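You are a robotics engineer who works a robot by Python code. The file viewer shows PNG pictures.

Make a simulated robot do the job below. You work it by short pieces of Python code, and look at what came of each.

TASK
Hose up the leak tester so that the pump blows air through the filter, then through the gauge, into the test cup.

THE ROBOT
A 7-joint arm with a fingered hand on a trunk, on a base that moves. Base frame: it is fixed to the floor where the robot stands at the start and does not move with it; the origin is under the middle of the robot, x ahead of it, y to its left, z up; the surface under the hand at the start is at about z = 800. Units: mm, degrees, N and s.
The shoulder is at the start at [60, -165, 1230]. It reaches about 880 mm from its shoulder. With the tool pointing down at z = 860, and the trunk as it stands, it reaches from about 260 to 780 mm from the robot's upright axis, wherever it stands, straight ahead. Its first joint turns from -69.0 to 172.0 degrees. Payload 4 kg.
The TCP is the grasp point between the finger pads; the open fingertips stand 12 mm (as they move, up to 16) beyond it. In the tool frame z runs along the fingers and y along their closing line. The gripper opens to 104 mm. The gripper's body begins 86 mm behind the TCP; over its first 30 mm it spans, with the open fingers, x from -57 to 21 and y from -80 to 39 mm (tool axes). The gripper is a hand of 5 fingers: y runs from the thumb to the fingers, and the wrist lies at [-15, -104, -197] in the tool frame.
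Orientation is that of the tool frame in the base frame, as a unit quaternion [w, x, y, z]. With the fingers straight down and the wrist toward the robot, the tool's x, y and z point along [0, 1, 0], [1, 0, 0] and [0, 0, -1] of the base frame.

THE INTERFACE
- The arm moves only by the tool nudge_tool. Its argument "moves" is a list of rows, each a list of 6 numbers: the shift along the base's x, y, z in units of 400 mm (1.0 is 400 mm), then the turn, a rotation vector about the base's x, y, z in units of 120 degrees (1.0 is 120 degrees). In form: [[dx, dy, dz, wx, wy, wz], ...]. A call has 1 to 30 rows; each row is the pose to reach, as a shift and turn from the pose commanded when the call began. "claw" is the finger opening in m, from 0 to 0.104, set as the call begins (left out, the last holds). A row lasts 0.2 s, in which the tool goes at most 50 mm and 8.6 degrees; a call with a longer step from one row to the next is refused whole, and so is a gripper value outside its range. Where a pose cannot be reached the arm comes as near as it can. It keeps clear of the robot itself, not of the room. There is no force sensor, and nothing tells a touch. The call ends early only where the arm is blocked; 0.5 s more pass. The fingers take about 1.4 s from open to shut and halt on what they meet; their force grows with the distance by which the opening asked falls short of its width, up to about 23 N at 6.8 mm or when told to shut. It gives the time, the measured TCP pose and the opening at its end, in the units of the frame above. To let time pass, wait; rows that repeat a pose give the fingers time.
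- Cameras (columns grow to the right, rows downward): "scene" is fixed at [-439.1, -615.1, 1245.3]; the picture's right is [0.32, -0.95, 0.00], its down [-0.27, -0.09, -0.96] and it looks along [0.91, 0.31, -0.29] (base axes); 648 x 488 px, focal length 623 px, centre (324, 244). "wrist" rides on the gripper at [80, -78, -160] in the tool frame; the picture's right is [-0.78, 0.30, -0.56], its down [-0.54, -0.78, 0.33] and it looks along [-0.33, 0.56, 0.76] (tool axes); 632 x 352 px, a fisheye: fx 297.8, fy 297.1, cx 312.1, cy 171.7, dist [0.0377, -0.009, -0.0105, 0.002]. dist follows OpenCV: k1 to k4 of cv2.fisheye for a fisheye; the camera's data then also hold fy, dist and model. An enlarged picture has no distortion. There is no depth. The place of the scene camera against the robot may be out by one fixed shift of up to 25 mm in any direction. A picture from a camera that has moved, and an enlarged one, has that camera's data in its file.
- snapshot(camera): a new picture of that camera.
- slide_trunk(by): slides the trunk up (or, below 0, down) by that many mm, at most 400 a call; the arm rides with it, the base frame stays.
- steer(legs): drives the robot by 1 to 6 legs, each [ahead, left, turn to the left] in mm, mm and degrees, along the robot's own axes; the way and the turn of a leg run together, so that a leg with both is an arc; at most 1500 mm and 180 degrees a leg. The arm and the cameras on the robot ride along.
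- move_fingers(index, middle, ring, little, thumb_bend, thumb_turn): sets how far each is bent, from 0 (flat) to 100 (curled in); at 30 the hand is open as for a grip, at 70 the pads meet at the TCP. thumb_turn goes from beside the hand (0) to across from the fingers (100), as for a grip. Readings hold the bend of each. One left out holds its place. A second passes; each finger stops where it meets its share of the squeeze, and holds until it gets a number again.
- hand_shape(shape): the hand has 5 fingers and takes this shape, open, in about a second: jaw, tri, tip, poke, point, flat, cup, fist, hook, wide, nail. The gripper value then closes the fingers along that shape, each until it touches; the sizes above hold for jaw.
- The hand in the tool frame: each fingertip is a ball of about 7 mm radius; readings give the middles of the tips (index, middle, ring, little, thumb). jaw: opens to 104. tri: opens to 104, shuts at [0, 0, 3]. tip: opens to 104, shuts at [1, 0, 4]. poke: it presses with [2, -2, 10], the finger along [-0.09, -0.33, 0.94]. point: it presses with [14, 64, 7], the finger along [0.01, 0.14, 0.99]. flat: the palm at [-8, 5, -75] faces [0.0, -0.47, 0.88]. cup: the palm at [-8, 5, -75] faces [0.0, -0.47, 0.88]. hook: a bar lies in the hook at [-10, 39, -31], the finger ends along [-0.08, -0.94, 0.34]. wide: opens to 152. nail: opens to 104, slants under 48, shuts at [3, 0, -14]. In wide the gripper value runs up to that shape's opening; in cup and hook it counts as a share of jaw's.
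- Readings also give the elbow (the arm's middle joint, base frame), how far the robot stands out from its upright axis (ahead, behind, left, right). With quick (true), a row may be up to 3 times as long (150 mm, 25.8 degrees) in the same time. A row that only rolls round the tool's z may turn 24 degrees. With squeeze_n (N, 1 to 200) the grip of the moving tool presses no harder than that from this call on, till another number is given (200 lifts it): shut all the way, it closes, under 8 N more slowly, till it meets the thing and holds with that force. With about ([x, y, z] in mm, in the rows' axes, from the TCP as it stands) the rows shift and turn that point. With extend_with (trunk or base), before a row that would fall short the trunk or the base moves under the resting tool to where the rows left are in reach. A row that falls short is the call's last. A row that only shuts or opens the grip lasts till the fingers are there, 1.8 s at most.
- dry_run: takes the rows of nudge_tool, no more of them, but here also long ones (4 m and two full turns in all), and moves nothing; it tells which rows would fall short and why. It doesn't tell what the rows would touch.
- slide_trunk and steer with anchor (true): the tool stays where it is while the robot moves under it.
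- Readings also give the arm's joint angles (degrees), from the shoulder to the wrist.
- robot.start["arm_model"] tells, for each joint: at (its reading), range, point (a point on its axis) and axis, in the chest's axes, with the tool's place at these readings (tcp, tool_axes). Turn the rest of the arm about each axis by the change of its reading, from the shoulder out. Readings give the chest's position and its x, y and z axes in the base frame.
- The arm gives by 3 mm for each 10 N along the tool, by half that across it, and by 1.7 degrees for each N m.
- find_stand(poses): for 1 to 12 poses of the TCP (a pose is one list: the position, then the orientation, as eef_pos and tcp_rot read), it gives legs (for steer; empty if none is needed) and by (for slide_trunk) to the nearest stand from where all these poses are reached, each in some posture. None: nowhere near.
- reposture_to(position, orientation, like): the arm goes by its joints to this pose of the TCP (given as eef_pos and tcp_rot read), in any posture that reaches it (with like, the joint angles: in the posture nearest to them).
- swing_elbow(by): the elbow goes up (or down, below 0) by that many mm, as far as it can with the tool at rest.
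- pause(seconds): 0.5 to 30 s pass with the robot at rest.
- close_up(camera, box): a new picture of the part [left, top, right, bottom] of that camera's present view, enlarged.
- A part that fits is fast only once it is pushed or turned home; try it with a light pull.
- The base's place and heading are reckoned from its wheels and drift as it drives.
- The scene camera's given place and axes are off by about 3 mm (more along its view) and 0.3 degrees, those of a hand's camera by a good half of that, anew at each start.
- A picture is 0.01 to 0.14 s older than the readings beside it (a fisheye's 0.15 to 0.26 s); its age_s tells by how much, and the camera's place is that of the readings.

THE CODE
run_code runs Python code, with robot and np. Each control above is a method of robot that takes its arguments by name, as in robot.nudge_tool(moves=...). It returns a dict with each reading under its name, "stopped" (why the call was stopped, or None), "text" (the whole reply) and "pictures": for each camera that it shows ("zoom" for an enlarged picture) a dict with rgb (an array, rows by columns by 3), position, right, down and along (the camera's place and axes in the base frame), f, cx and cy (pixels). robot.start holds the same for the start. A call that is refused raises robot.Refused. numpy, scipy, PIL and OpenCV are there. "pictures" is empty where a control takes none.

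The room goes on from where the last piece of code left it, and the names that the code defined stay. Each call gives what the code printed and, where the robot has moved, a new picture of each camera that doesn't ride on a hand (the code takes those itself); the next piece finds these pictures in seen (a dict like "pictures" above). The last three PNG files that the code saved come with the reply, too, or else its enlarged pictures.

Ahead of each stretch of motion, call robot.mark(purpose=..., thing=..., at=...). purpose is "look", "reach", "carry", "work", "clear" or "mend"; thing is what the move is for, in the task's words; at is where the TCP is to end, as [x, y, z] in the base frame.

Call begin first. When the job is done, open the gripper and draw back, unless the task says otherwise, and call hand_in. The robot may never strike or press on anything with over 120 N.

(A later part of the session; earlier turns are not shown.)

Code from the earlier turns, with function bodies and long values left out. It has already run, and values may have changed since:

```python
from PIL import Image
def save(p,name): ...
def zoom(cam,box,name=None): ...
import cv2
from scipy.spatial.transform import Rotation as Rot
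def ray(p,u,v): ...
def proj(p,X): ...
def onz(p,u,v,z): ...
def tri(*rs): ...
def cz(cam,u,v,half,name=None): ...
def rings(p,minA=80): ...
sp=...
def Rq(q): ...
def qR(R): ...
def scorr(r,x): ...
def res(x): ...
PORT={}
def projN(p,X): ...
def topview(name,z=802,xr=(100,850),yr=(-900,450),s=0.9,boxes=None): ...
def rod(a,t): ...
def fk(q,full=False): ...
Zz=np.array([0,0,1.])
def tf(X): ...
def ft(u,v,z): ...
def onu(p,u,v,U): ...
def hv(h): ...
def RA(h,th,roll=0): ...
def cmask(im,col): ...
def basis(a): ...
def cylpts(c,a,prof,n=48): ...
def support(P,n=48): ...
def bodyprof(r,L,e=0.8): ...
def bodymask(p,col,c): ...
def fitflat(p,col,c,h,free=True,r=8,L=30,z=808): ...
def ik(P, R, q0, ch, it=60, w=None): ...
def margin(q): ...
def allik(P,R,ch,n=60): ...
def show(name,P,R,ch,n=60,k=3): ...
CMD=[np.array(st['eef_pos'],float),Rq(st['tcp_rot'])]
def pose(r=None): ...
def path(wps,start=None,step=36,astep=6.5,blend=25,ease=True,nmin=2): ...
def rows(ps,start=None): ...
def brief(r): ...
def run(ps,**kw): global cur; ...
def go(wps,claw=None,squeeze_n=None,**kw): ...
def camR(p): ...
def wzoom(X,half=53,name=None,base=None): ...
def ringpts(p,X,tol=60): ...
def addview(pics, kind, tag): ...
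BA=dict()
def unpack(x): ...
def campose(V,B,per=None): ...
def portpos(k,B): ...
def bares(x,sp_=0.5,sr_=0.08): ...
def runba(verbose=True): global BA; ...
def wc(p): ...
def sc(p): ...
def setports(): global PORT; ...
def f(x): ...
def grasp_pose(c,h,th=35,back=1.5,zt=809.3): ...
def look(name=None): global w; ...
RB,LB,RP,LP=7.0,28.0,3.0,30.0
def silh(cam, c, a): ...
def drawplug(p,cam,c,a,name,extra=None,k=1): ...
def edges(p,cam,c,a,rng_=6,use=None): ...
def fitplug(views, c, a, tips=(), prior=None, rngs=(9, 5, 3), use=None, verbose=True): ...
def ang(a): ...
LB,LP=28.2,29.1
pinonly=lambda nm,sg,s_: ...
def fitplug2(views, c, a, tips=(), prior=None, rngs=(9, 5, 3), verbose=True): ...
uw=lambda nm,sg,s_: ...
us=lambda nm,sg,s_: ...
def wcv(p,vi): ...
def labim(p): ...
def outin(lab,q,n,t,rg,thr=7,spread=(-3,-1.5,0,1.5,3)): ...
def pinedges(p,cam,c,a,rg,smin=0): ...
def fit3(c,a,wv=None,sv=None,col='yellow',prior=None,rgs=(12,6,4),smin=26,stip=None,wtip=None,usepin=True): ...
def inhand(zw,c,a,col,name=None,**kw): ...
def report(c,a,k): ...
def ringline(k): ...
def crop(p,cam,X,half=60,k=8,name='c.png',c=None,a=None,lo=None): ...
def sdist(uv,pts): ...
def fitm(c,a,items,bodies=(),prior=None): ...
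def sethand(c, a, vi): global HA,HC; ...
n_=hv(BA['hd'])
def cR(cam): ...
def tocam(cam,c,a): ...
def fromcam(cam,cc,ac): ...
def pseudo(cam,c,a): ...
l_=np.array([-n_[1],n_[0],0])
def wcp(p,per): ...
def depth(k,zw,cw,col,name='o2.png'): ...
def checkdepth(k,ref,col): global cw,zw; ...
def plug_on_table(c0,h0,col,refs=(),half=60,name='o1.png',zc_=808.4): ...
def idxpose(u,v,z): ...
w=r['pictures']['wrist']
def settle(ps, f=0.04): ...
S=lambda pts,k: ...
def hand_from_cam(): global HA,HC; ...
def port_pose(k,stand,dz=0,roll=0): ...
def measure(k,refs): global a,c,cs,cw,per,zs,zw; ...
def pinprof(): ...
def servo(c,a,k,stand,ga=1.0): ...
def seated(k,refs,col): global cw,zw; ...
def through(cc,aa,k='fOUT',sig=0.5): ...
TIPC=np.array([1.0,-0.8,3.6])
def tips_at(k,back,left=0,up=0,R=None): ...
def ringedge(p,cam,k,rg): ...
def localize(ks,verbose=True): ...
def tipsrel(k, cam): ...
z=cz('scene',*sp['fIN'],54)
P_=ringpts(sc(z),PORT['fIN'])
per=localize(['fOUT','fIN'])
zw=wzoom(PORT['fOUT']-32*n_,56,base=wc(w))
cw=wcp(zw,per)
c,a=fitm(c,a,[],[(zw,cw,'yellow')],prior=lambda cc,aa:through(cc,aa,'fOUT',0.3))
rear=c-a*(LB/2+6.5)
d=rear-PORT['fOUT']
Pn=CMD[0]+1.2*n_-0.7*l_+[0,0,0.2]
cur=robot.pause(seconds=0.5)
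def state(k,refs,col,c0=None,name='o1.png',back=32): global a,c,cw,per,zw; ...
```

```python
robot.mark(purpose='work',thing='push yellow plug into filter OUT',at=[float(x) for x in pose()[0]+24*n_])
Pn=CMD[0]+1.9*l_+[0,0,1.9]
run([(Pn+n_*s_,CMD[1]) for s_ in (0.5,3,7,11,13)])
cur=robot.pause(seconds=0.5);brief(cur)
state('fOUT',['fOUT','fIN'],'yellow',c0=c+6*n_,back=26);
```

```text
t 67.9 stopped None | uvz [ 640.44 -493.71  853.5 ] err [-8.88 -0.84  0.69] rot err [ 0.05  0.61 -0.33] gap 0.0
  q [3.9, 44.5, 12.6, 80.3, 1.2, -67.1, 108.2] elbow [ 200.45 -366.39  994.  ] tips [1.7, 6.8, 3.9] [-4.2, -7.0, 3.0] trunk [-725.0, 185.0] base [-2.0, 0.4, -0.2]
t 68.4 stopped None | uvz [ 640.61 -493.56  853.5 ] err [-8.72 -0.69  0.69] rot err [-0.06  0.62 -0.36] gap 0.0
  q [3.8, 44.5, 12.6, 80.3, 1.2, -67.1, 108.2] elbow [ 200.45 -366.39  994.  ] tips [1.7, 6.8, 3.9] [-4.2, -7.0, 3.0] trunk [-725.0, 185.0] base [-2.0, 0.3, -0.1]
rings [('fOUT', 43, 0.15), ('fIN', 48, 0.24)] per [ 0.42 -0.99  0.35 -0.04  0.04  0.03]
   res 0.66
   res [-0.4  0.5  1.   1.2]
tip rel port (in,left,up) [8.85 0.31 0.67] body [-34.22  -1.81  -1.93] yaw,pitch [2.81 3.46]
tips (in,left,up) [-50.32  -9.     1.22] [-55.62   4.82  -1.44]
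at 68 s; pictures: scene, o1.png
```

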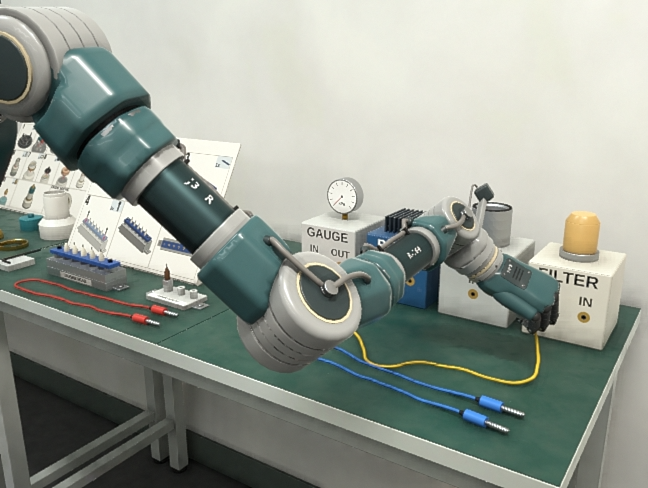

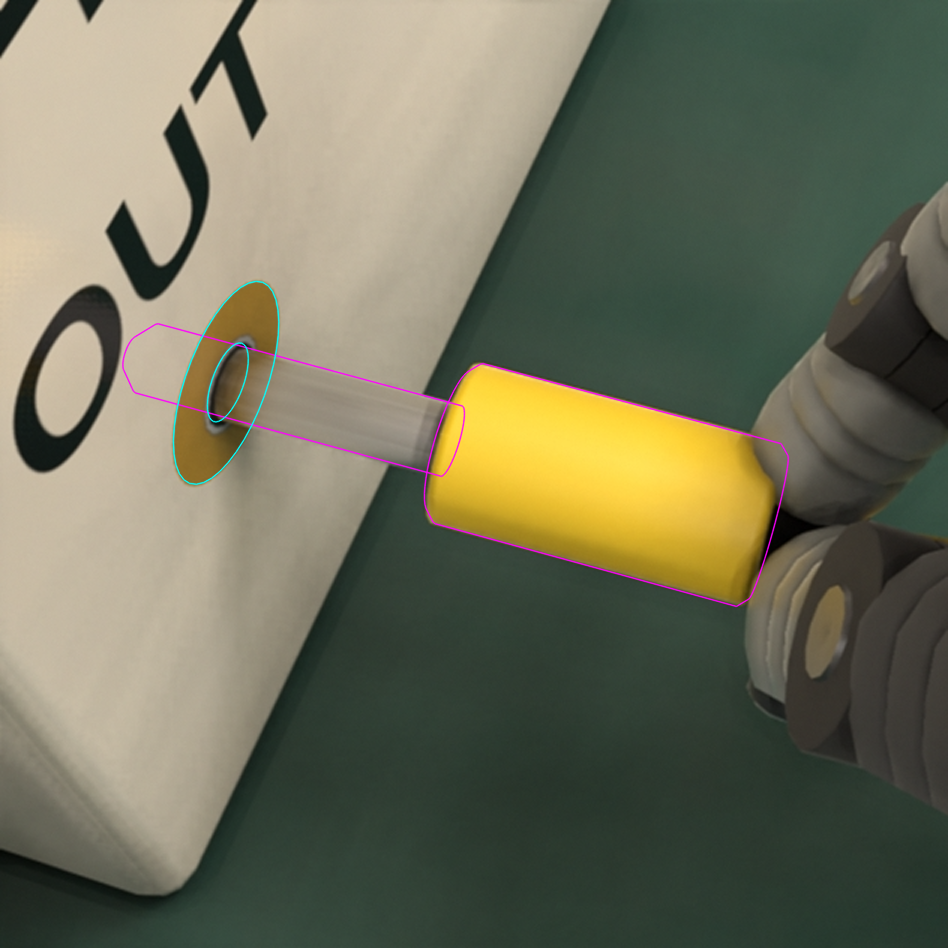

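```python
P0_=CMD[0].copy()
run([(P0_+n_*s_+l_*y_+[0,0,z_],CMD[1]) for s_,y_,z_ in ((-3,0.3,1.0),(-4,1.0,2.2),(-4,1.8,3.3),(-4,1.8,3.3))])
cur=robot.pause(seconds=0.5);brief(cur)
state('fOUT',['fOUT','fIN'],'yellow',back=26);
```

```text
t 69.3 stopped None | uvz [ 641.4  -490.76  855.5 ] err [-3.93  0.31 -0.61] rot err [-0.02  0.36 -0.22] gap 0.0
  q [3.1, 44.5, 13.0, 81.7, 1.2, -67.7, 108.3] elbow [ 193.98 -367.01  991.1 ] tips [1.7, 6.8, 3.9] [-3.7, -7.2, 3.8] trunk [-725.0, 185.0] base [-1.6, 0.2, -0.1]
t 69.8 stopped None | uvz [ 641.31 -490.78  855.5 ] err [-4.02  0.28 -0.61] rot err [-0.02  0.36 -0.22] gap 0.0
  q [3.1, 44.5, 13.0, 81.7, 1.2, -67.6, 108.3] elbow [ 193.98 -367.01  991.1 ] tips [1.7, 6.8, 3.9] [-3.7, -7.2, 3.8] trunk [-725.0, 185.0] base [-1.7, 0.3, -0.1]
rings [('fOUT', 43, 0.21), ('fIN', 48, 0.26)] per [ 0.91 -0.35  1.01 -0.01 -0.01 -0.05]
   res 0.51
   res [-0.8  0.4  0.4  1.3]
tip rel port (in,left,up) [10.91  0.    0.85] body [-32.18  -0.9   -2.07] yaw,pitch [1.21 3.87]
tips (in,left,up) [-49.99  -5.51   3.38] [-54.42   8.51   0.36]
at 70 s; pictures: scene, o1.png
```

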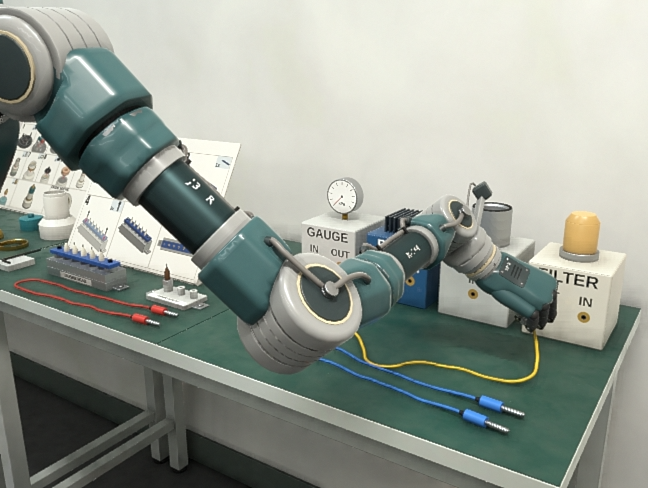

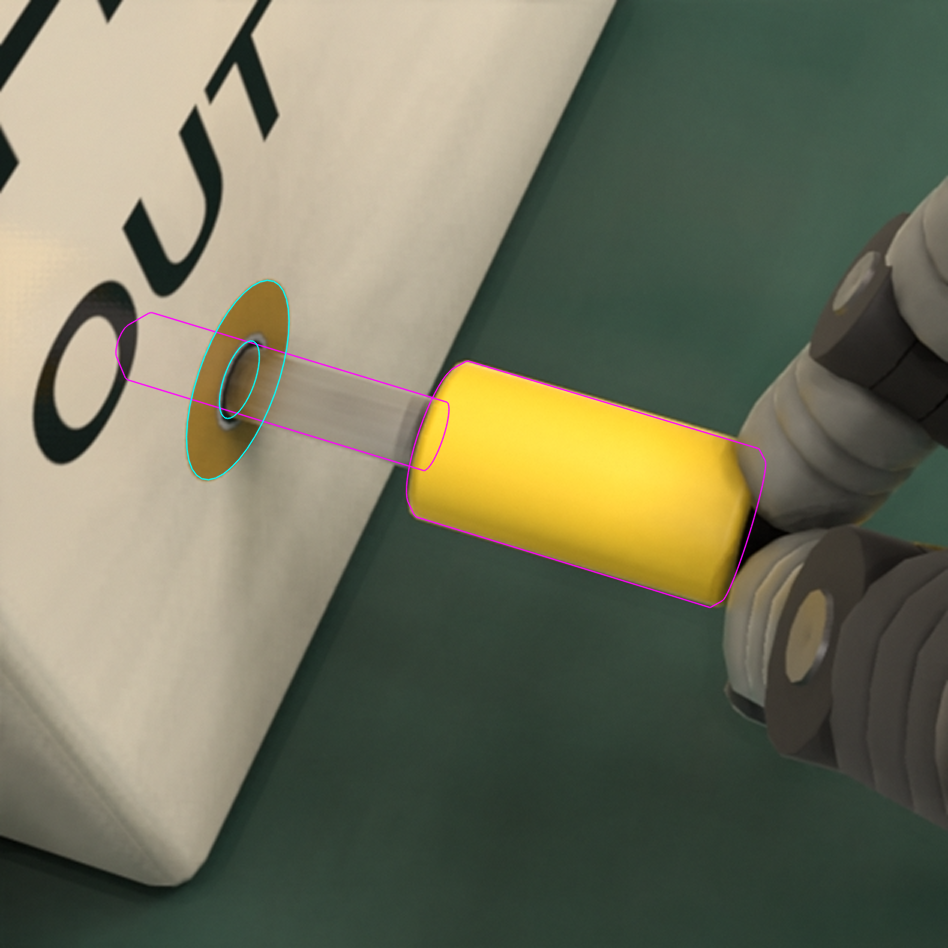

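```python
P0_=CMD[0].copy()
run([(P0_+n_*s_+[0,0,z_],CMD[1]) for s_,z_ in ((2,0),(4.5,-0.2),(7,-0.4),(8,-0.5))])
cur=robot.pause(seconds=0.5);brief(cur)
state('fOUT',['fOUT','fIN'],'yellow',c0=c+6*n_,back=22);
```

```text
t 70.7 stopped None | uvz [ 644.9  -491.05  856.2 ] err [-8.43  0.02  0.59] rot err [-0.08  0.48 -0.37] gap 0.0
  q [4.7, 44.4, 12.3, 80.1, 1.0, -67.3, 108.0] elbow [ 200.31 -367.05  992.8 ] tips [1.7, 6.8, 3.9] [-3.7, -7.2, 3.8] trunk [-725.0, 185.0] base [-2.0, 0.4, -0.1]
t 71.2 stopped None | uvz [ 644.88 -490.95  856.1 ] err [-8.45  0.12  0.49] rot err [-0.08  0.48 -0.37] gap 0.0
  q [4.8, 44.4, 12.2, 80.0, 1.0, -67.2, 108.0] elbow [ 200.31 -367.05  992.8 ] tips [1.7, 6.8, 3.9] [-3.7, -7.2, 3.8] trunk [-725.0, 185.0] base [-1.9, 0.4, -0.1]
rings [('fOUT', 43, 0.2), ('fIN', 48, 0.24)] per [ 0.56 -0.5   0.74 -0.03  0.03  0.01]
   res 0.53
   res [-0.5  0.1  0.6  1.4]
tip rel port (in,left,up) [14.34  0.29  1.08] body [-28.73  -1.02  -2.03] yaw,pitch [1.75 4.12]
tips (in,left,up) [-45.65  -6.83   3.03] [-50.07   7.19  -0.01]
at 71 s; pictures: scene, o1.png
```

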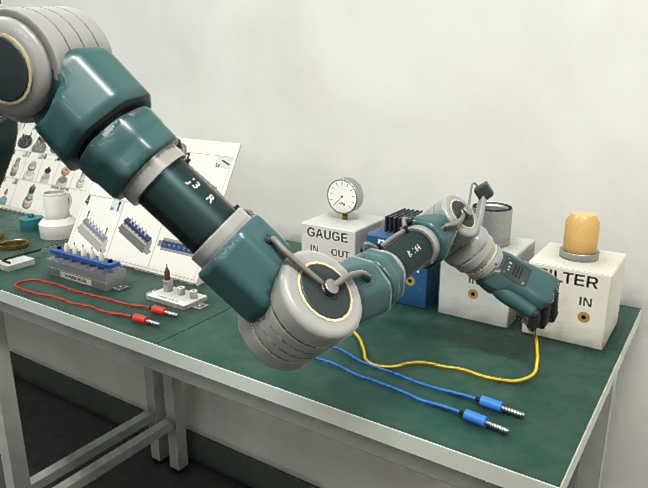

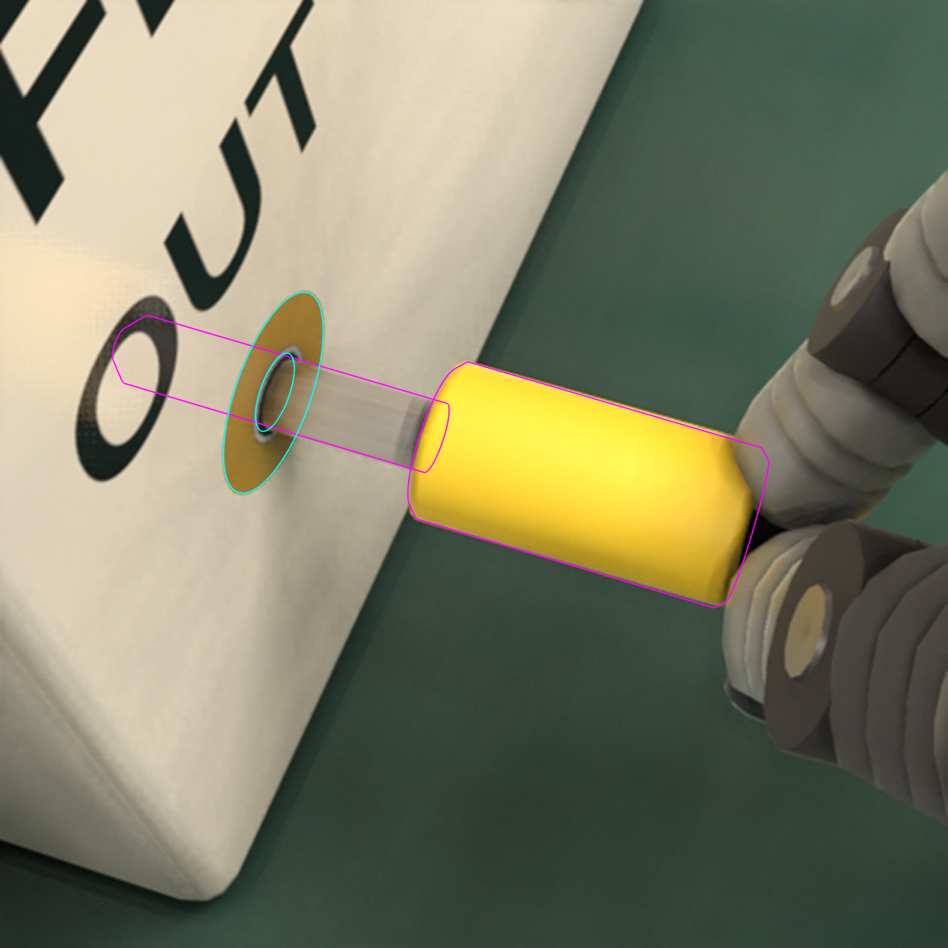

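```python
P0_,R0_=CMD[0].copy(),CMD[1];piv=R0_.apply(TIPC)+4*n_
def turned(deg,d):
    dR=Rot.from_rotvec([0,0,np.radians(deg)]);return P0_+piv-dR.apply(piv)+d,dR*R0_
run([turned(-3,0.5*l_),turned(-6,0.9*l_+0.5*n_),turned(-7,1.0*l_+1.5*n_),turned(-7,1.0*l_+2*n_)])
cur=robot.pause(seconds=0.5);brief(cur)
state('fOUT',['fOUT','fIN'],'yellow',c0=c+4*n_,back=20);
```

```text
t 72.3 stopped None | uvz [ 648.22 -489.53  856.8 ] err [-7.06 -0.3   1.19] rot err [-0.27  0.51 -0.4 ] gap 0.0
  q [9.1, 42.8, 9.7, 78.3, -4.0, -73.0, 113.4] elbow [ 219.58 -356.33  987.2 ] tips [1.7, 6.8, 3.9] [-2.9, -6.5, 2.9] trunk [-725.0, 185.0] base [-1.8, 0.3, -0.1]
t 72.8 stopped None | uvz [ 648.22 -489.53  856.8 ] err [-7.06 -0.3   1.19] rot err [-0.15  0.75 -0.25] gap 0.0
  q [9.2, 42.8, 9.7, 78.2, -4.0, -73.0, 113.4] elbow [ 219.58 -356.33  987.2 ] tips [1.7, 6.8, 3.9] [-2.9, -6.5, 2.9] trunk [-725.0, 185.0] base [-1.8, 0.3, -0.1]
rings [('fOUT', 43, 0.21), ('fIN', 48, 0.22)] per [ 0.13 -0.39  1.58 -0.09  0.06 -0.02]
   res 0.52
   res [-0.5 -0.6  1.   2.5]
tip rel port (in,left,up) [17.37  0.69  2.03] body [-25.44  -1.4   -3.4 ] yaw,pitch [2.8  7.22]
tips (in,left,up) [-43.76  -5.93   4.3 ] [-46.41   7.8    2.41]
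at 73 s; pictures: scene, o1.png
```

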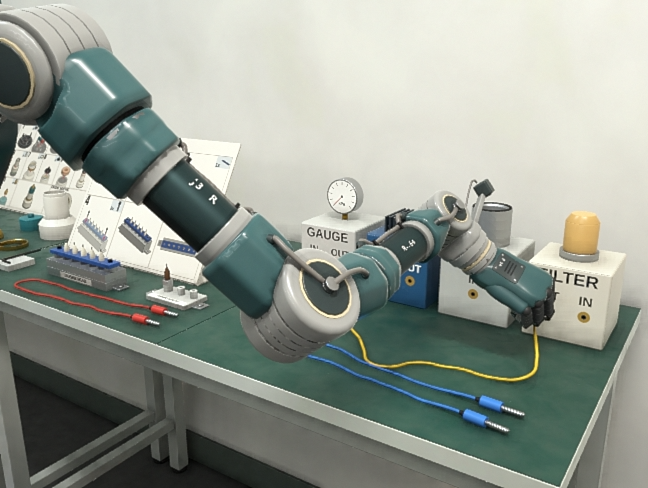

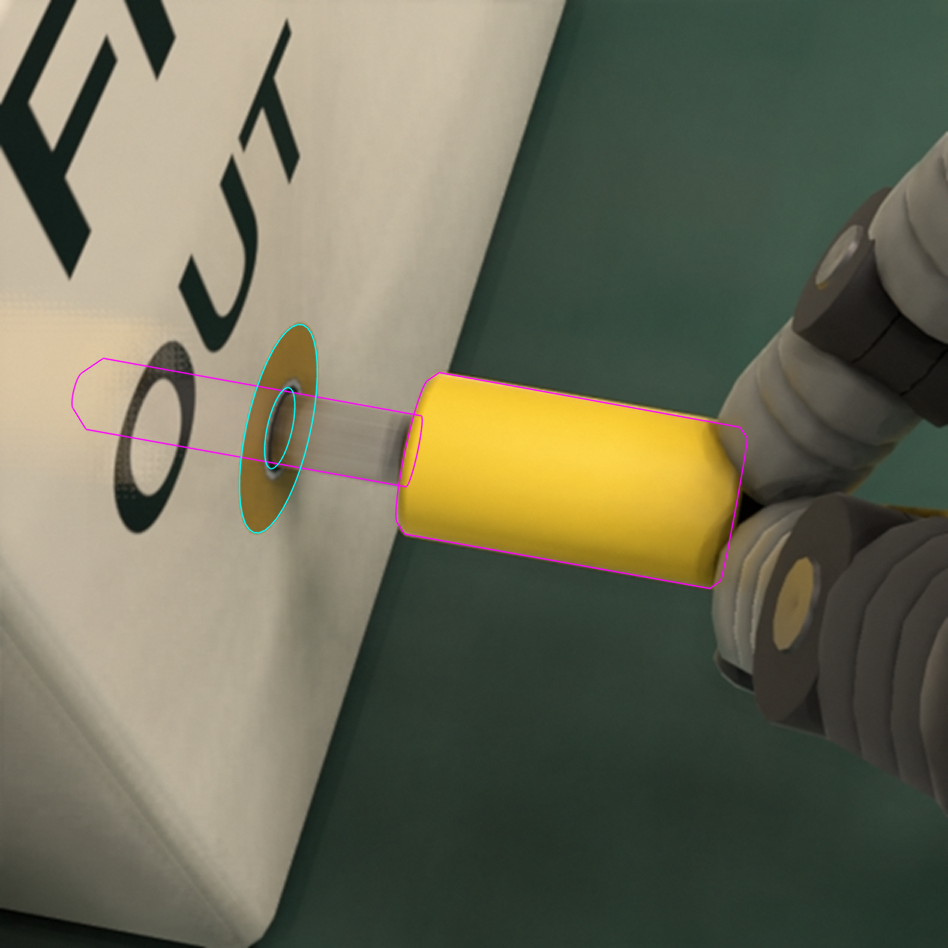

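```python
P0_=CMD[0].copy()
run([(P0_+n_*s_+[0,0,z_],CMD[1]) for s_,z_ in ((1.5,-0.8),(4,-1.4),(7,-1.7),(10,-1.8),(12,-1.8),(13,-1.8))])
cur=robot.pause(seconds=0.5);brief(cur)
look();per=localize(['fOUT','fIN']);zw=wzoom(PORT['fOUT']-14*n_,53,base=wc(w));cw=wcp(zw,per);tipsrel('fOUT',cw)
drawplug(zw,cw,PORT['fOUT']-LB/2*n_,n_,'o1.png',k=1.5,extra=ringline('fOUT'))
```

```text
t 74.3 stopped None | uvz [ 651.32 -490.65  856.1 ] err [-16.96  -1.41   2.29] rot err [ 0.06  0.93 -0.8 ] gap 0.0
  q [11.8, 42.5, 8.5, 75.3, -4.5, -72.7, 112.8] elbow [ 228.44 -350.41  992.1 ] tips [0.8, 7.1, 3.8] [-4.7, -6.7, 2.5] trunk [-725.0, 185.0] base [-2.1, 0.4, -0.2]
t 74.8 stopped None | uvz [ 651.49 -490.51  856.1 ] err [-16.79  -1.26   2.29] rot err [-0.17  1.08 -0.76] gap 0.0
  q [11.8, 42.5, 8.5, 75.2, -4.6, -72.7, 112.7] elbow [ 229.45 -348.78  991.4 ] tips [0.8, 7.1, 3.8] [-4.7, -6.7, 2.5] trunk [-725.0, 185.0] base [-2.0, 0.4, -0.2]
rings [('fOUT', 43, 0.21), ('fIN', 48, 0.28)] per [ 0.32 -1.1   0.67 -0.02  0.05 -0.09]
tips (in,left,up) [-41.17  -7.42   3.93] [-44.53   6.95   1.78]
at 75 s; pictures: scene, o1.png
```

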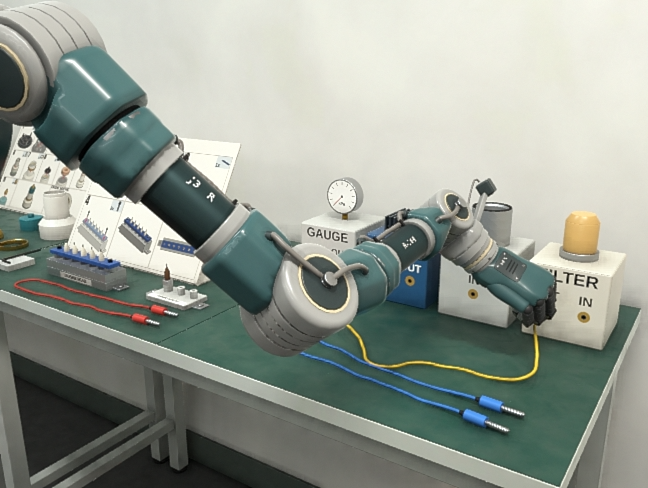

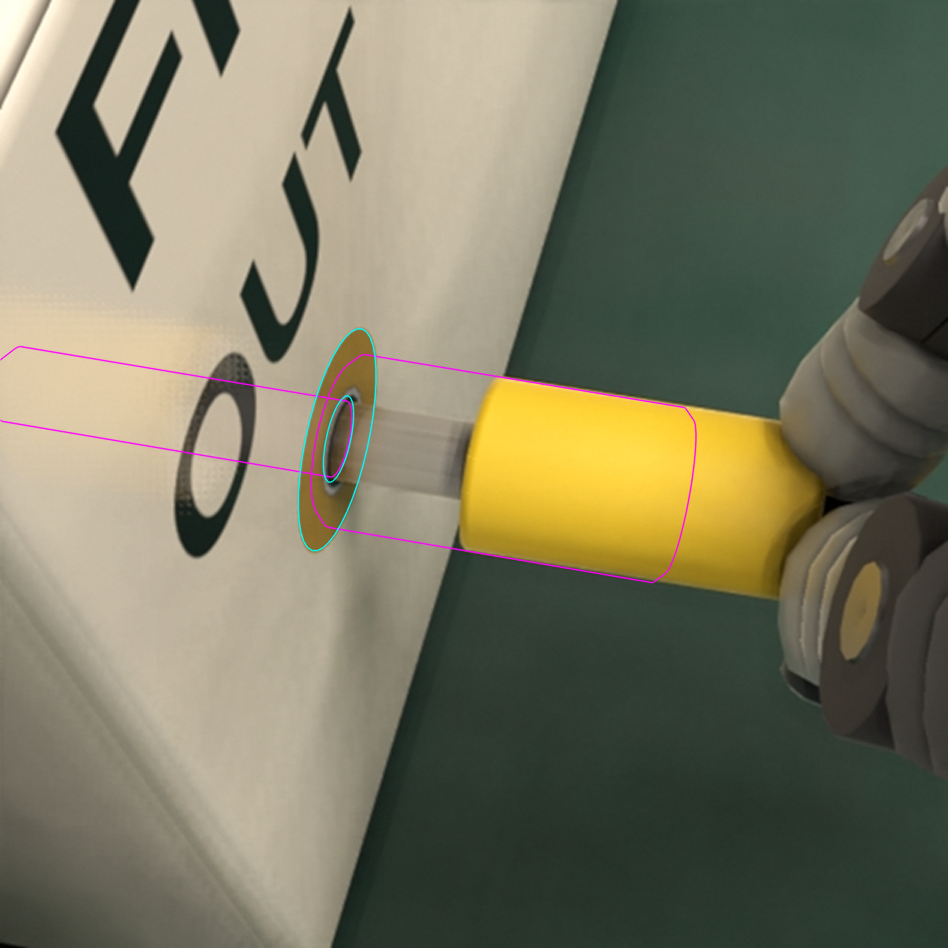

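```python
P0_=CMD[0].copy()
run([(P0_+n_*s_+l_*y_+[0,0,z_],CMD[1]) for s_,y_,z_ in ((-5,0,1.0),(-9,0,2.4),(-10,0,3.6),(-10,0,4.0))])
cur=robot.pause(seconds=0.5);brief(cur)
def pushstate(k,refs,col,name='o1.png'):
    global zw,cw,per
    look();per=localize(refs,False);zw=wzoom(PORT[k]-18*n_,53,base=wc(w));cw=wcp(zw,per);tipsrel(k,cw)
    Pm=bodymask(zw,col,PORT[k]-22*n_);t=proj(cw,PORT[k])-proj(cw,PORT[k]-20*n_);t/=np.linalg.norm(t)
    from scipy.optimize import brentq
    g=brentq(lambda s_:(projN(cw,cylpts(PORT[k]-(s_+LB/2)*n_,n_,bodyprof(RB,LB)))@t).max()-(Pm@t).max()-0.3,-15,40)
    print('pin showing',round(g,2));drawplug(zw,cw,PORT[k]-(g+LB/2)*n_,n_,name,k=1.5,extra=ringline(k));return g
pushstate('fOUT',['fOUT','fIN'],'yellow')
z=cz('scene',544,312,54);drawplug(z,sc(z),PORT['fOUT']-(10+LB/2)*n_,n_,'o2.png',k=1.5)
```

```text
t 75.6 stopped None | uvz [ 651.89 -489.67  858.  ] err [-6.4  -0.44  0.19] rot err [-0.12  0.74 -0.35] gap 0.0
  q [9.9, 42.6, 9.6, 77.7, -4.3, -73.1, 113.0] elbow [ 222.21 -354.58  986.  ] tips [0.8, 7.1, 3.8] [-3.3, -6.5, 2.5] trunk [-725.0, 185.0] base [-1.4, 0.1, 0.0]
t 76.1 stopped None | uvz [ 651.79 -489.7   858.2 ] err [-6.49 -0.47  0.39] rot err [-0.12  0.74 -0.35] gap 0.0
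  q [10.0, 42.6, 9.6, 77.7, -4.3, -73.1, 113.0] elbow [ 221.24 -353.29  987.2 ] tips [1.4, 7.0, 3.1] [-3.3, -6.5, 2.5] trunk [-725.0, 185.0] base [-1.7, 0.3, -0.1]
tips (in,left,up) [-41.11  -5.3    5.37] [-43.57   8.62   3.11]
pin showing 10.28
at 76 s; pictures: scene, o1.png, o2.png
```

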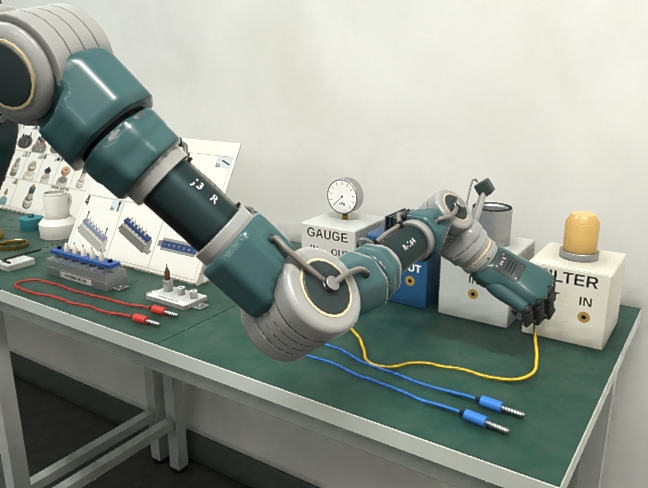

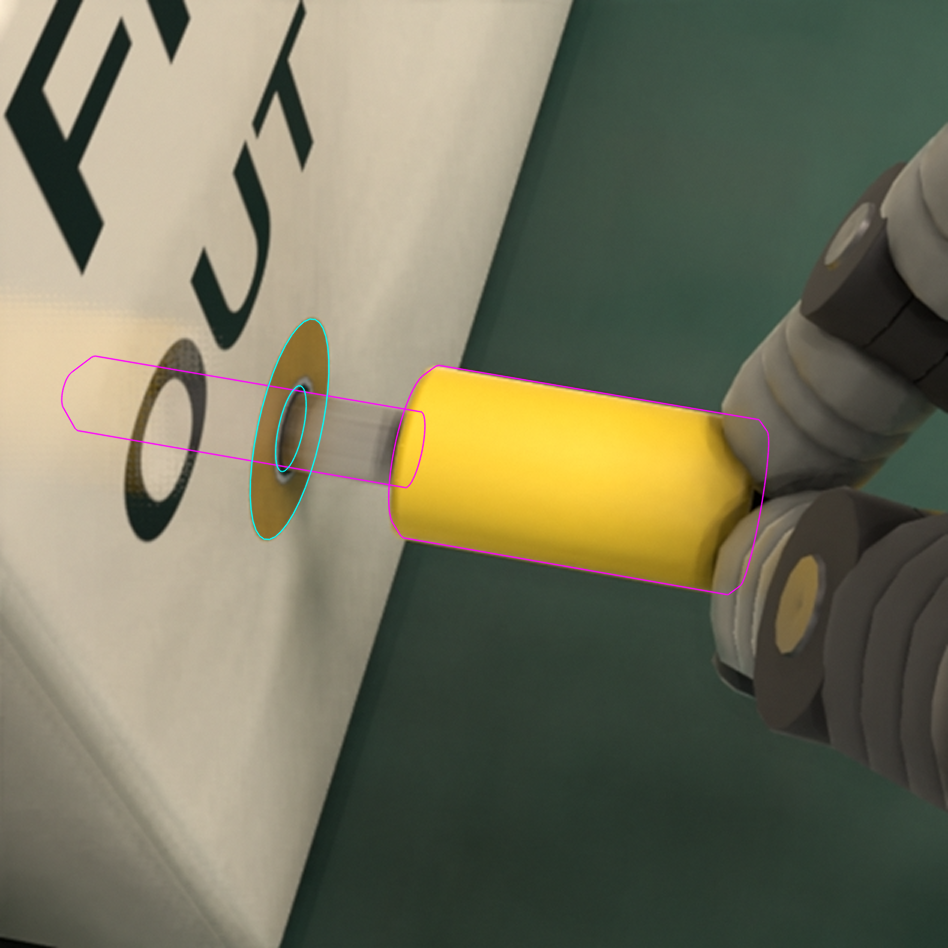

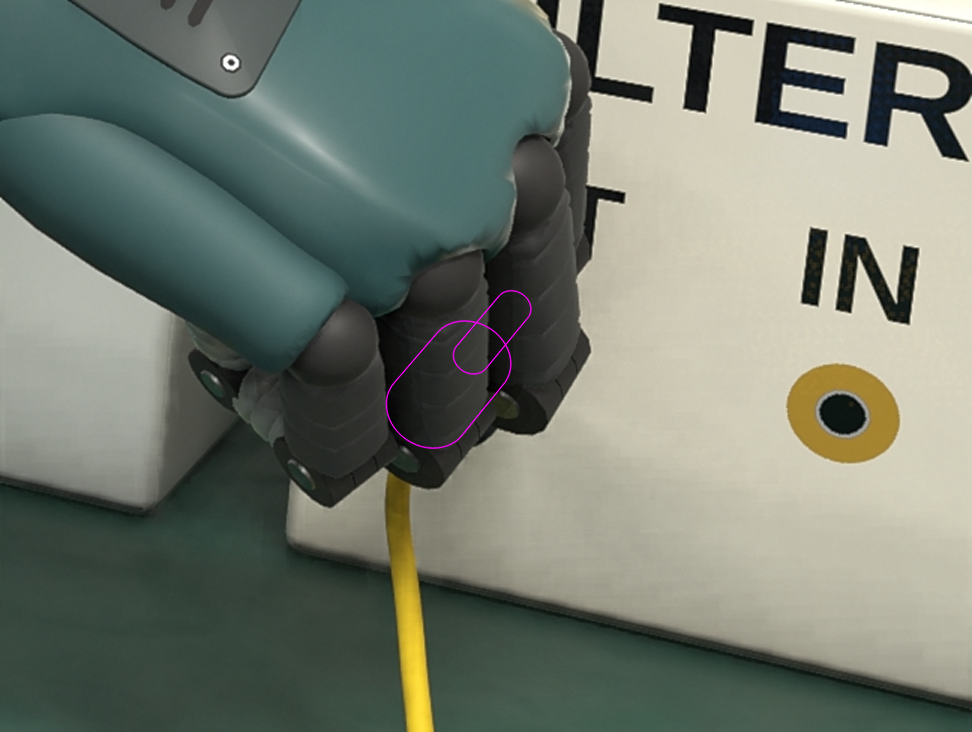

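```python
robot.mark(purpose='mend',thing='yellow plug in filter OUT: centre the fingertips behind it',at=[float(x) for x in pose()[0]-3*n_-[0,0,4]])
P0_,R0_=CMD[0].copy(),CMD[1];piv=R0_.apply(TIPC)
run([turned(0,-5*n_),turned(1,-8*n_-0.8*l_+[0,0,-0.8]),turned(2,-8.5*n_-2*l_+[0,0,-2.8]),turned(2,-8.5*n_-2.4*l_+[0,0,-3.6])],claw=0.007,squeeze_n=200)
cur=robot.pause(seconds=0.5);brief(cur)
pushstate('fOUT',['fOUT','fIN'],'yellow');
```

```text
t 77.3 stopped None | uvz [ 649.01 -490.14  854.1 ] err [-0.79  1.58 -0.11] rot err [0.01 0.26 0.05] gap 8.3
  q [7.1, 43.1, 11.2, 79.4, -2.4, -70.8, 111.7] elbow [ 211.77 -357.73  988.9 ] tips [0.6, 10.8, 4.4] [0.2, -12.9, 3.4] trunk [-725.0, 185.0] base [-1.7, 0.3, -0.1]
t 77.8 stopped None | uvz [ 648.63 -490.66  854.1 ] err [-1.17  1.07 -0.11] rot err [0.01 0.26 0.05] gap 7.7
  q [7.1, 43.1, 11.2, 79.4, -2.4, -70.8, 111.7] elbow [ 211.77 -357.73  988.9 ] tips [0.7, 10.0, 3.8] [0.2, -12.9, 3.4] trunk [-725.0, 185.0] base [-1.8, 0.3, -0.1]
tips (in,left,up) [-44.44  -9.4    1.49] [-43.13  13.47   1.51]
pin showing 10.26
at 78 s; pictures: scene, o1.png
```

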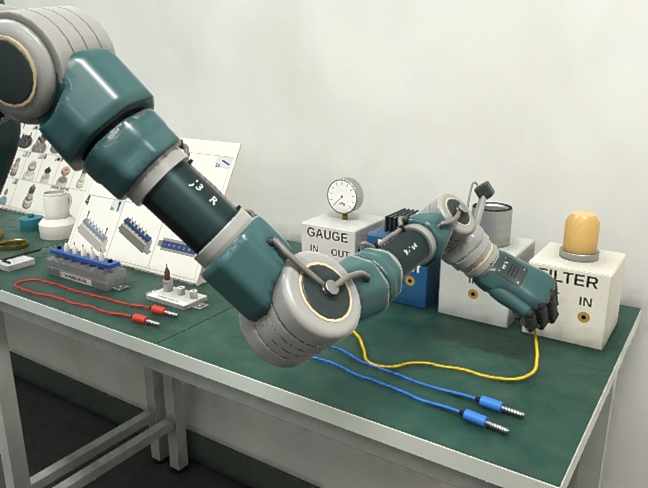

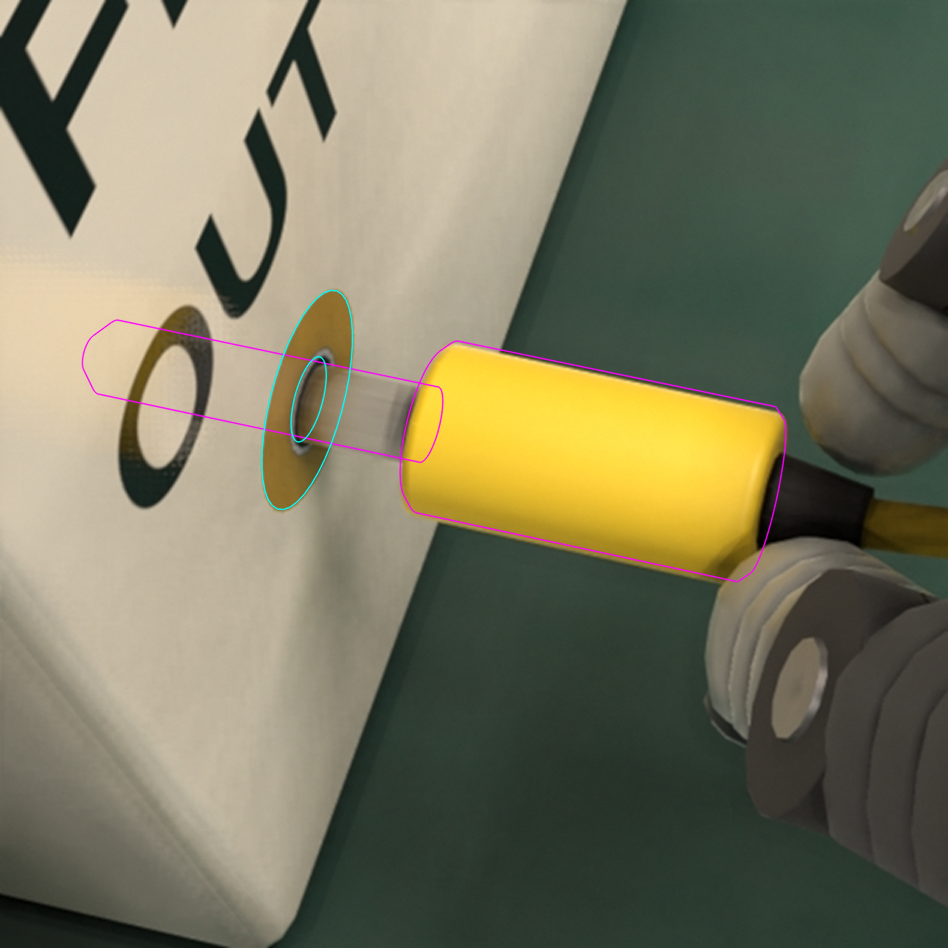

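```python
def drawtips(p,cam,k,name):
    T=tipsrel(k,cam);im=cv2.resize(p['rgb'],None,fx=1.5,fy=1.5,interpolation=cv2.INTER_CUBIC)
    for t in T:
        X=PORT[k]+t[0]*n_+t[1]*l_+t[2]*Zz;v=X-cam['position'];v/=np.linalg.norm(v)
        uv=(projN(cam,cylpts(X,v,[(0,7)]))+0.5)*1.5-0.5;cv2.polylines(im,[(uv*16).astype(np.int32)],True,(0,255,0),1,cv2.LINE_AA,4)
    Image.fromarray(im).save(name)
zt=wzoom(PORT['fOUT']-40*n_,53,base=wc(w));drawtips(zt,wcp(zt,per),'fOUT','o1.png');print(BA['he'])
```

```text
tips (in,left,up) [-44.44  -9.4    1.49] [-43.13  13.47   1.51]
[ 2.45 -2.01  0.63  0.09  0.05 -0.08]
at 78 s; pictures: o1.png
```

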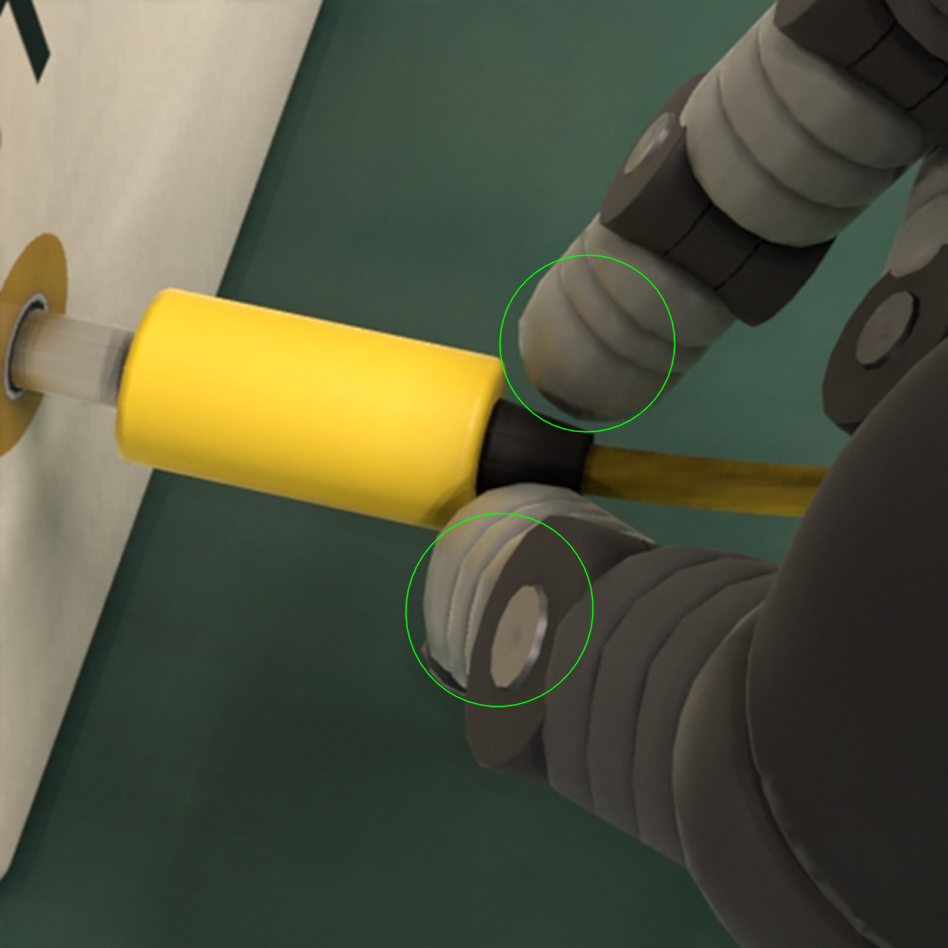

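```python
robot.mark(purpose='work',thing='push yellow plug into filter OUT',at=[float(x) for x in pose()[0]+14*n_])
P0_=CMD[0]-0.4*l_+[0,0,-1.3]
run([(P0_+n_*s_+l_*y_+[0,0,z_],CMD[1]) for s_,y_,z_ in ((0,0,0),(0,0,0),(0.5,0,0),(2.5,0.1,-0.2),(5,0.3,-0.7),(8,0.5,-1.1),(11,0.5,-1.2),(12.5,0.5,-1.2))],claw=0.0,squeeze_n=9)
cur=robot.pause(seconds=0.5);brief(cur)
pushstate('fOUT',['fOUT','fIN'],'yellow');
```

```text
t 79.8 stopped None | uvz [ 650.58 -490.96  853.6 ] err [-11.72   0.68   1.89] rot err [ 0.13  0.35 -0.28] gap 0.8
  q [9.5, 42.8, 10.1, 76.5, -2.9, -70.1, 111.2] elbow [ 216.93 -354.98  989.  ] tips [0.5, 6.2, 4.3] [-3.1, -9.0, 2.5] trunk [-725.0, 185.0] base [-2.1, 0.4, -0.2]
t 80.3 stopped None | uvz [ 650.67 -490.93  853.5 ] err [-11.63   0.7    1.79] rot err [ 0.15  0.46 -0.29] gap 0.8
  q [9.5, 42.8, 10.2, 76.5, -2.9, -70.2, 111.2] elbow [ 222.56 -353.97  992.7 ] tips [0.7, 6.8, 3.7] [-3.1, -9.0, 2.5] trunk [-725.0, 185.0] base [-1.9, 0.4, -0.1]
tips (in,left,up) [-40.53  -7.53   0.3 ] [-42.85   8.55  -0.86]
pin showing 10.27
at 80 s; pictures: scene, o1.png
```

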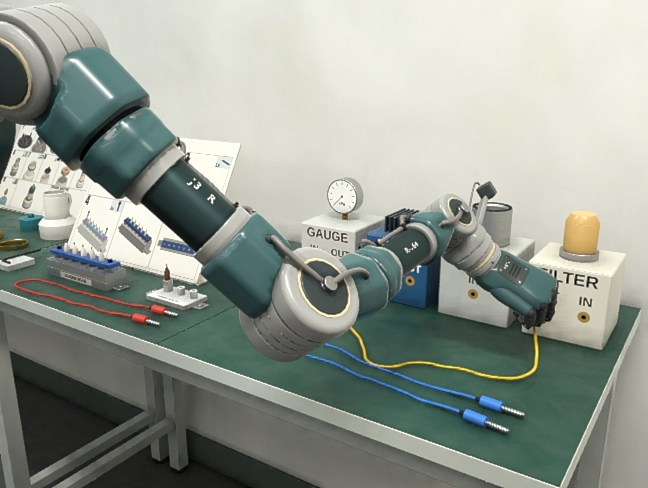

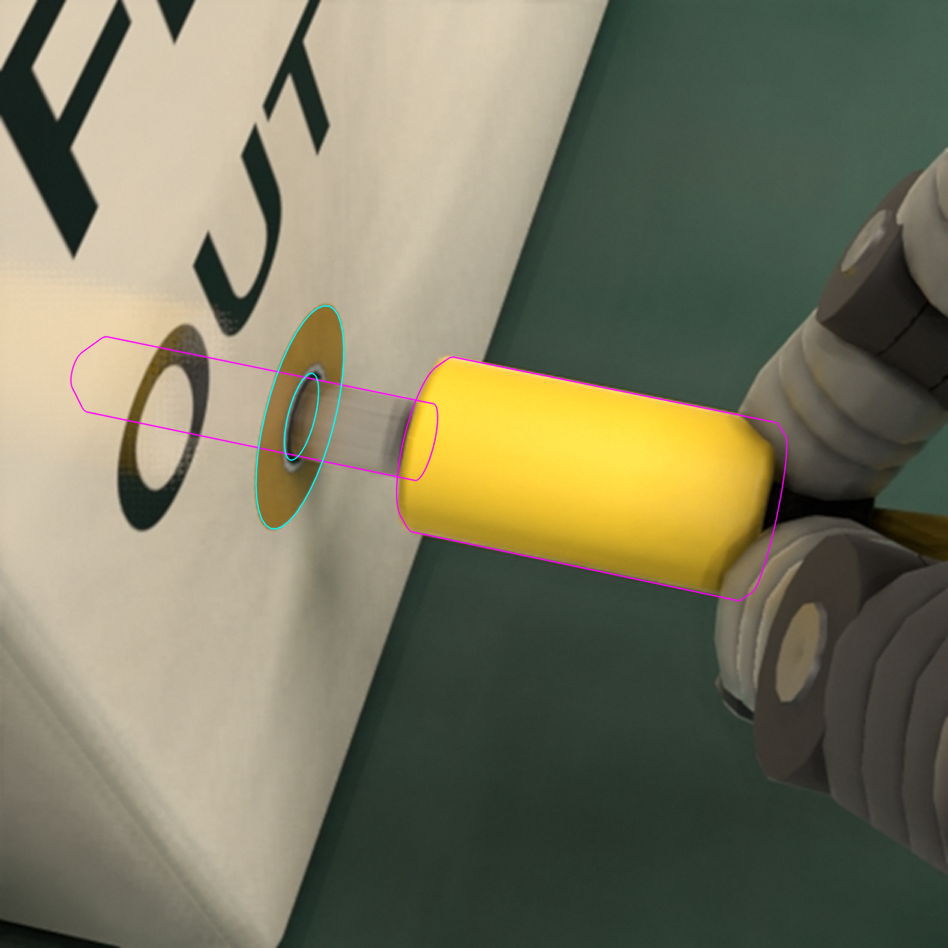

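```python
P0_=CMD[0].copy()
run([(P0_+n_*s_+l_*y_+[0,0,z_],CMD[1]) for s_,y_,z_ in ((-1,0.8,0),(-1.5,1.6,0),(-1.5,2.2,0))])
cur=robot.pause(seconds=0.5);brief(cur)
pushstate('fOUT',['fOUT','fIN'],'yellow');
```

```text
t 81.1 stopped None | uvz [ 651.98 -491.93  854.5 ] err [-8.82 -2.49  2.79] rot err [ 0.04  0.48 -0.32] gap 0.8
  q [9.2, 42.7, 10.3, 77.1, -3.1, -70.5, 111.4] elbow [ 219.21 -353.43  989.6 ] tips [0.7, 6.8, 3.7] [-3.2, -8.1, 1.7] trunk [-725.0, 185.0] base [-1.8, 0.2, -0.1]
t 81.6 stopped None | uvz [ 651.98 -491.93  854.6 ] err [-8.82 -2.49  2.89] rot err [ 0.04  0.48 -0.32] gap 0.8
  q [9.2, 42.7, 10.3, 77.2, -3.2, -70.6, 111.4] elbow [ 219.21 -353.43  989.6 ] tips [0.7, 6.8, 3.7] [-3.2, -8.1, 1.7] trunk [-725.0, 185.0] base [-1.8, 0.2, -0.1]
tips (in,left,up) [-40.53  -6.62   0.4 ] [-43.46   8.62  -0.19]
pin showing 10.16
at 82 s; pictures: scene, o1.png
```

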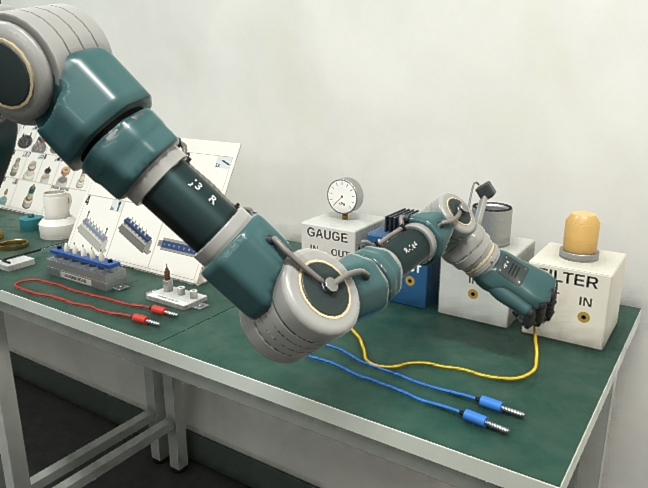

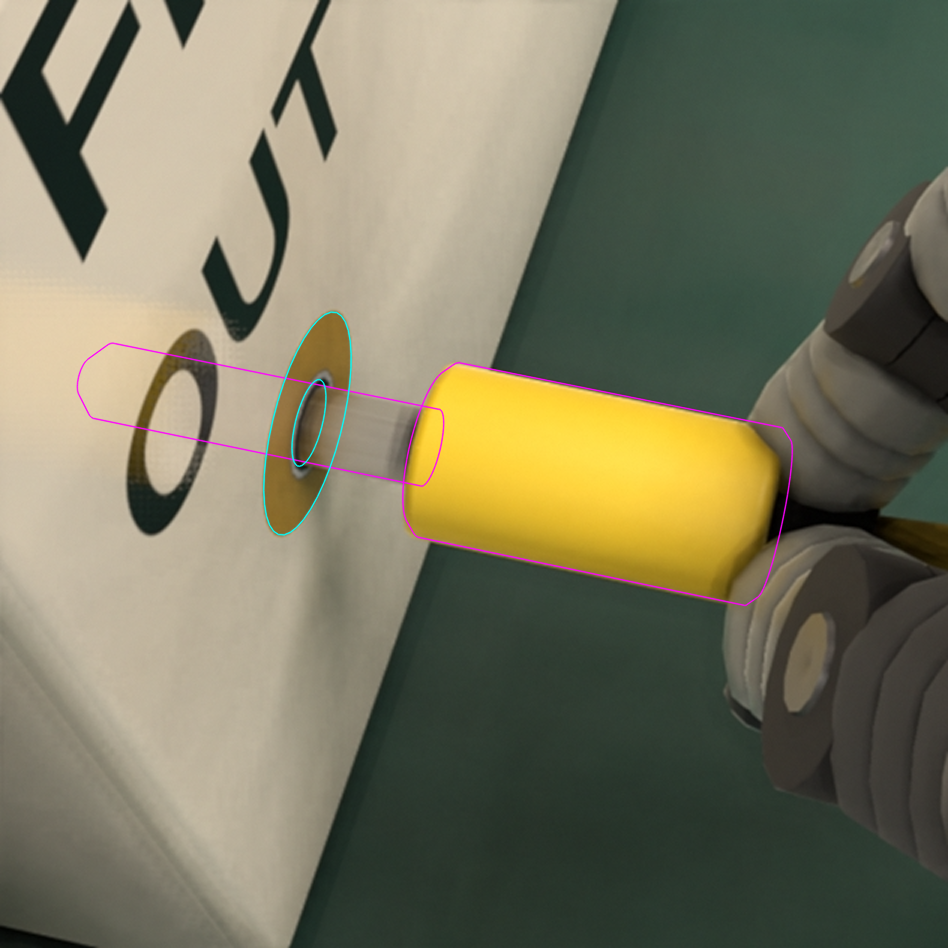

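```python
P0_=CMD[0].copy()
run([(P0_+n_*s_+l_*y_+[0,0,z_],CMD[1]) for s_,y_,z_ in ((0,-0.4,1.1),(0,-0.8,2.2),(0,-1.0,3.2))])
cur=robot.pause(seconds=0.5);brief(cur)
pushstate('fOUT',['fOUT','fIN'],'yellow');
```

```text
t 82.3 stopped None | uvz [ 651.87 -491.13  855.2 ] err [-8.93 -0.69  0.29] rot err [ 0.15  0.46 -0.29] gap 0.8
  q [9.2, 42.8, 10.4, 77.4, -3.0, -70.8, 111.2] elbow [ 216.5  -354.16  990.2 ] tips [0.7, 6.8, 3.7] [-3.2, -8.1, 1.7] trunk [-725.0, 185.0] base [-1.8, 0.3, -0.1]
t 82.8 stopped None | uvz [ 651.89 -490.81  855.4 ] err [-8.92 -0.38  0.49] rot err [ 0.09  0.58 -0.43] gap 0.8
  q [9.1, 42.8, 10.4, 77.6, -3.0, -71.0, 111.2] elbow [ 221.28 -354.21  988.3 ] tips [0.7, 6.8, 3.7] [-3.2, -8.1, 1.7] trunk [-725.0, 185.0] base [-1.8, 0.3, -0.1]
tips (in,left,up) [-40.52  -6.45   1.53] [-43.45   8.79   0.93]
pin showing 9.84
at 83 s; pictures: scene, o1.png
```

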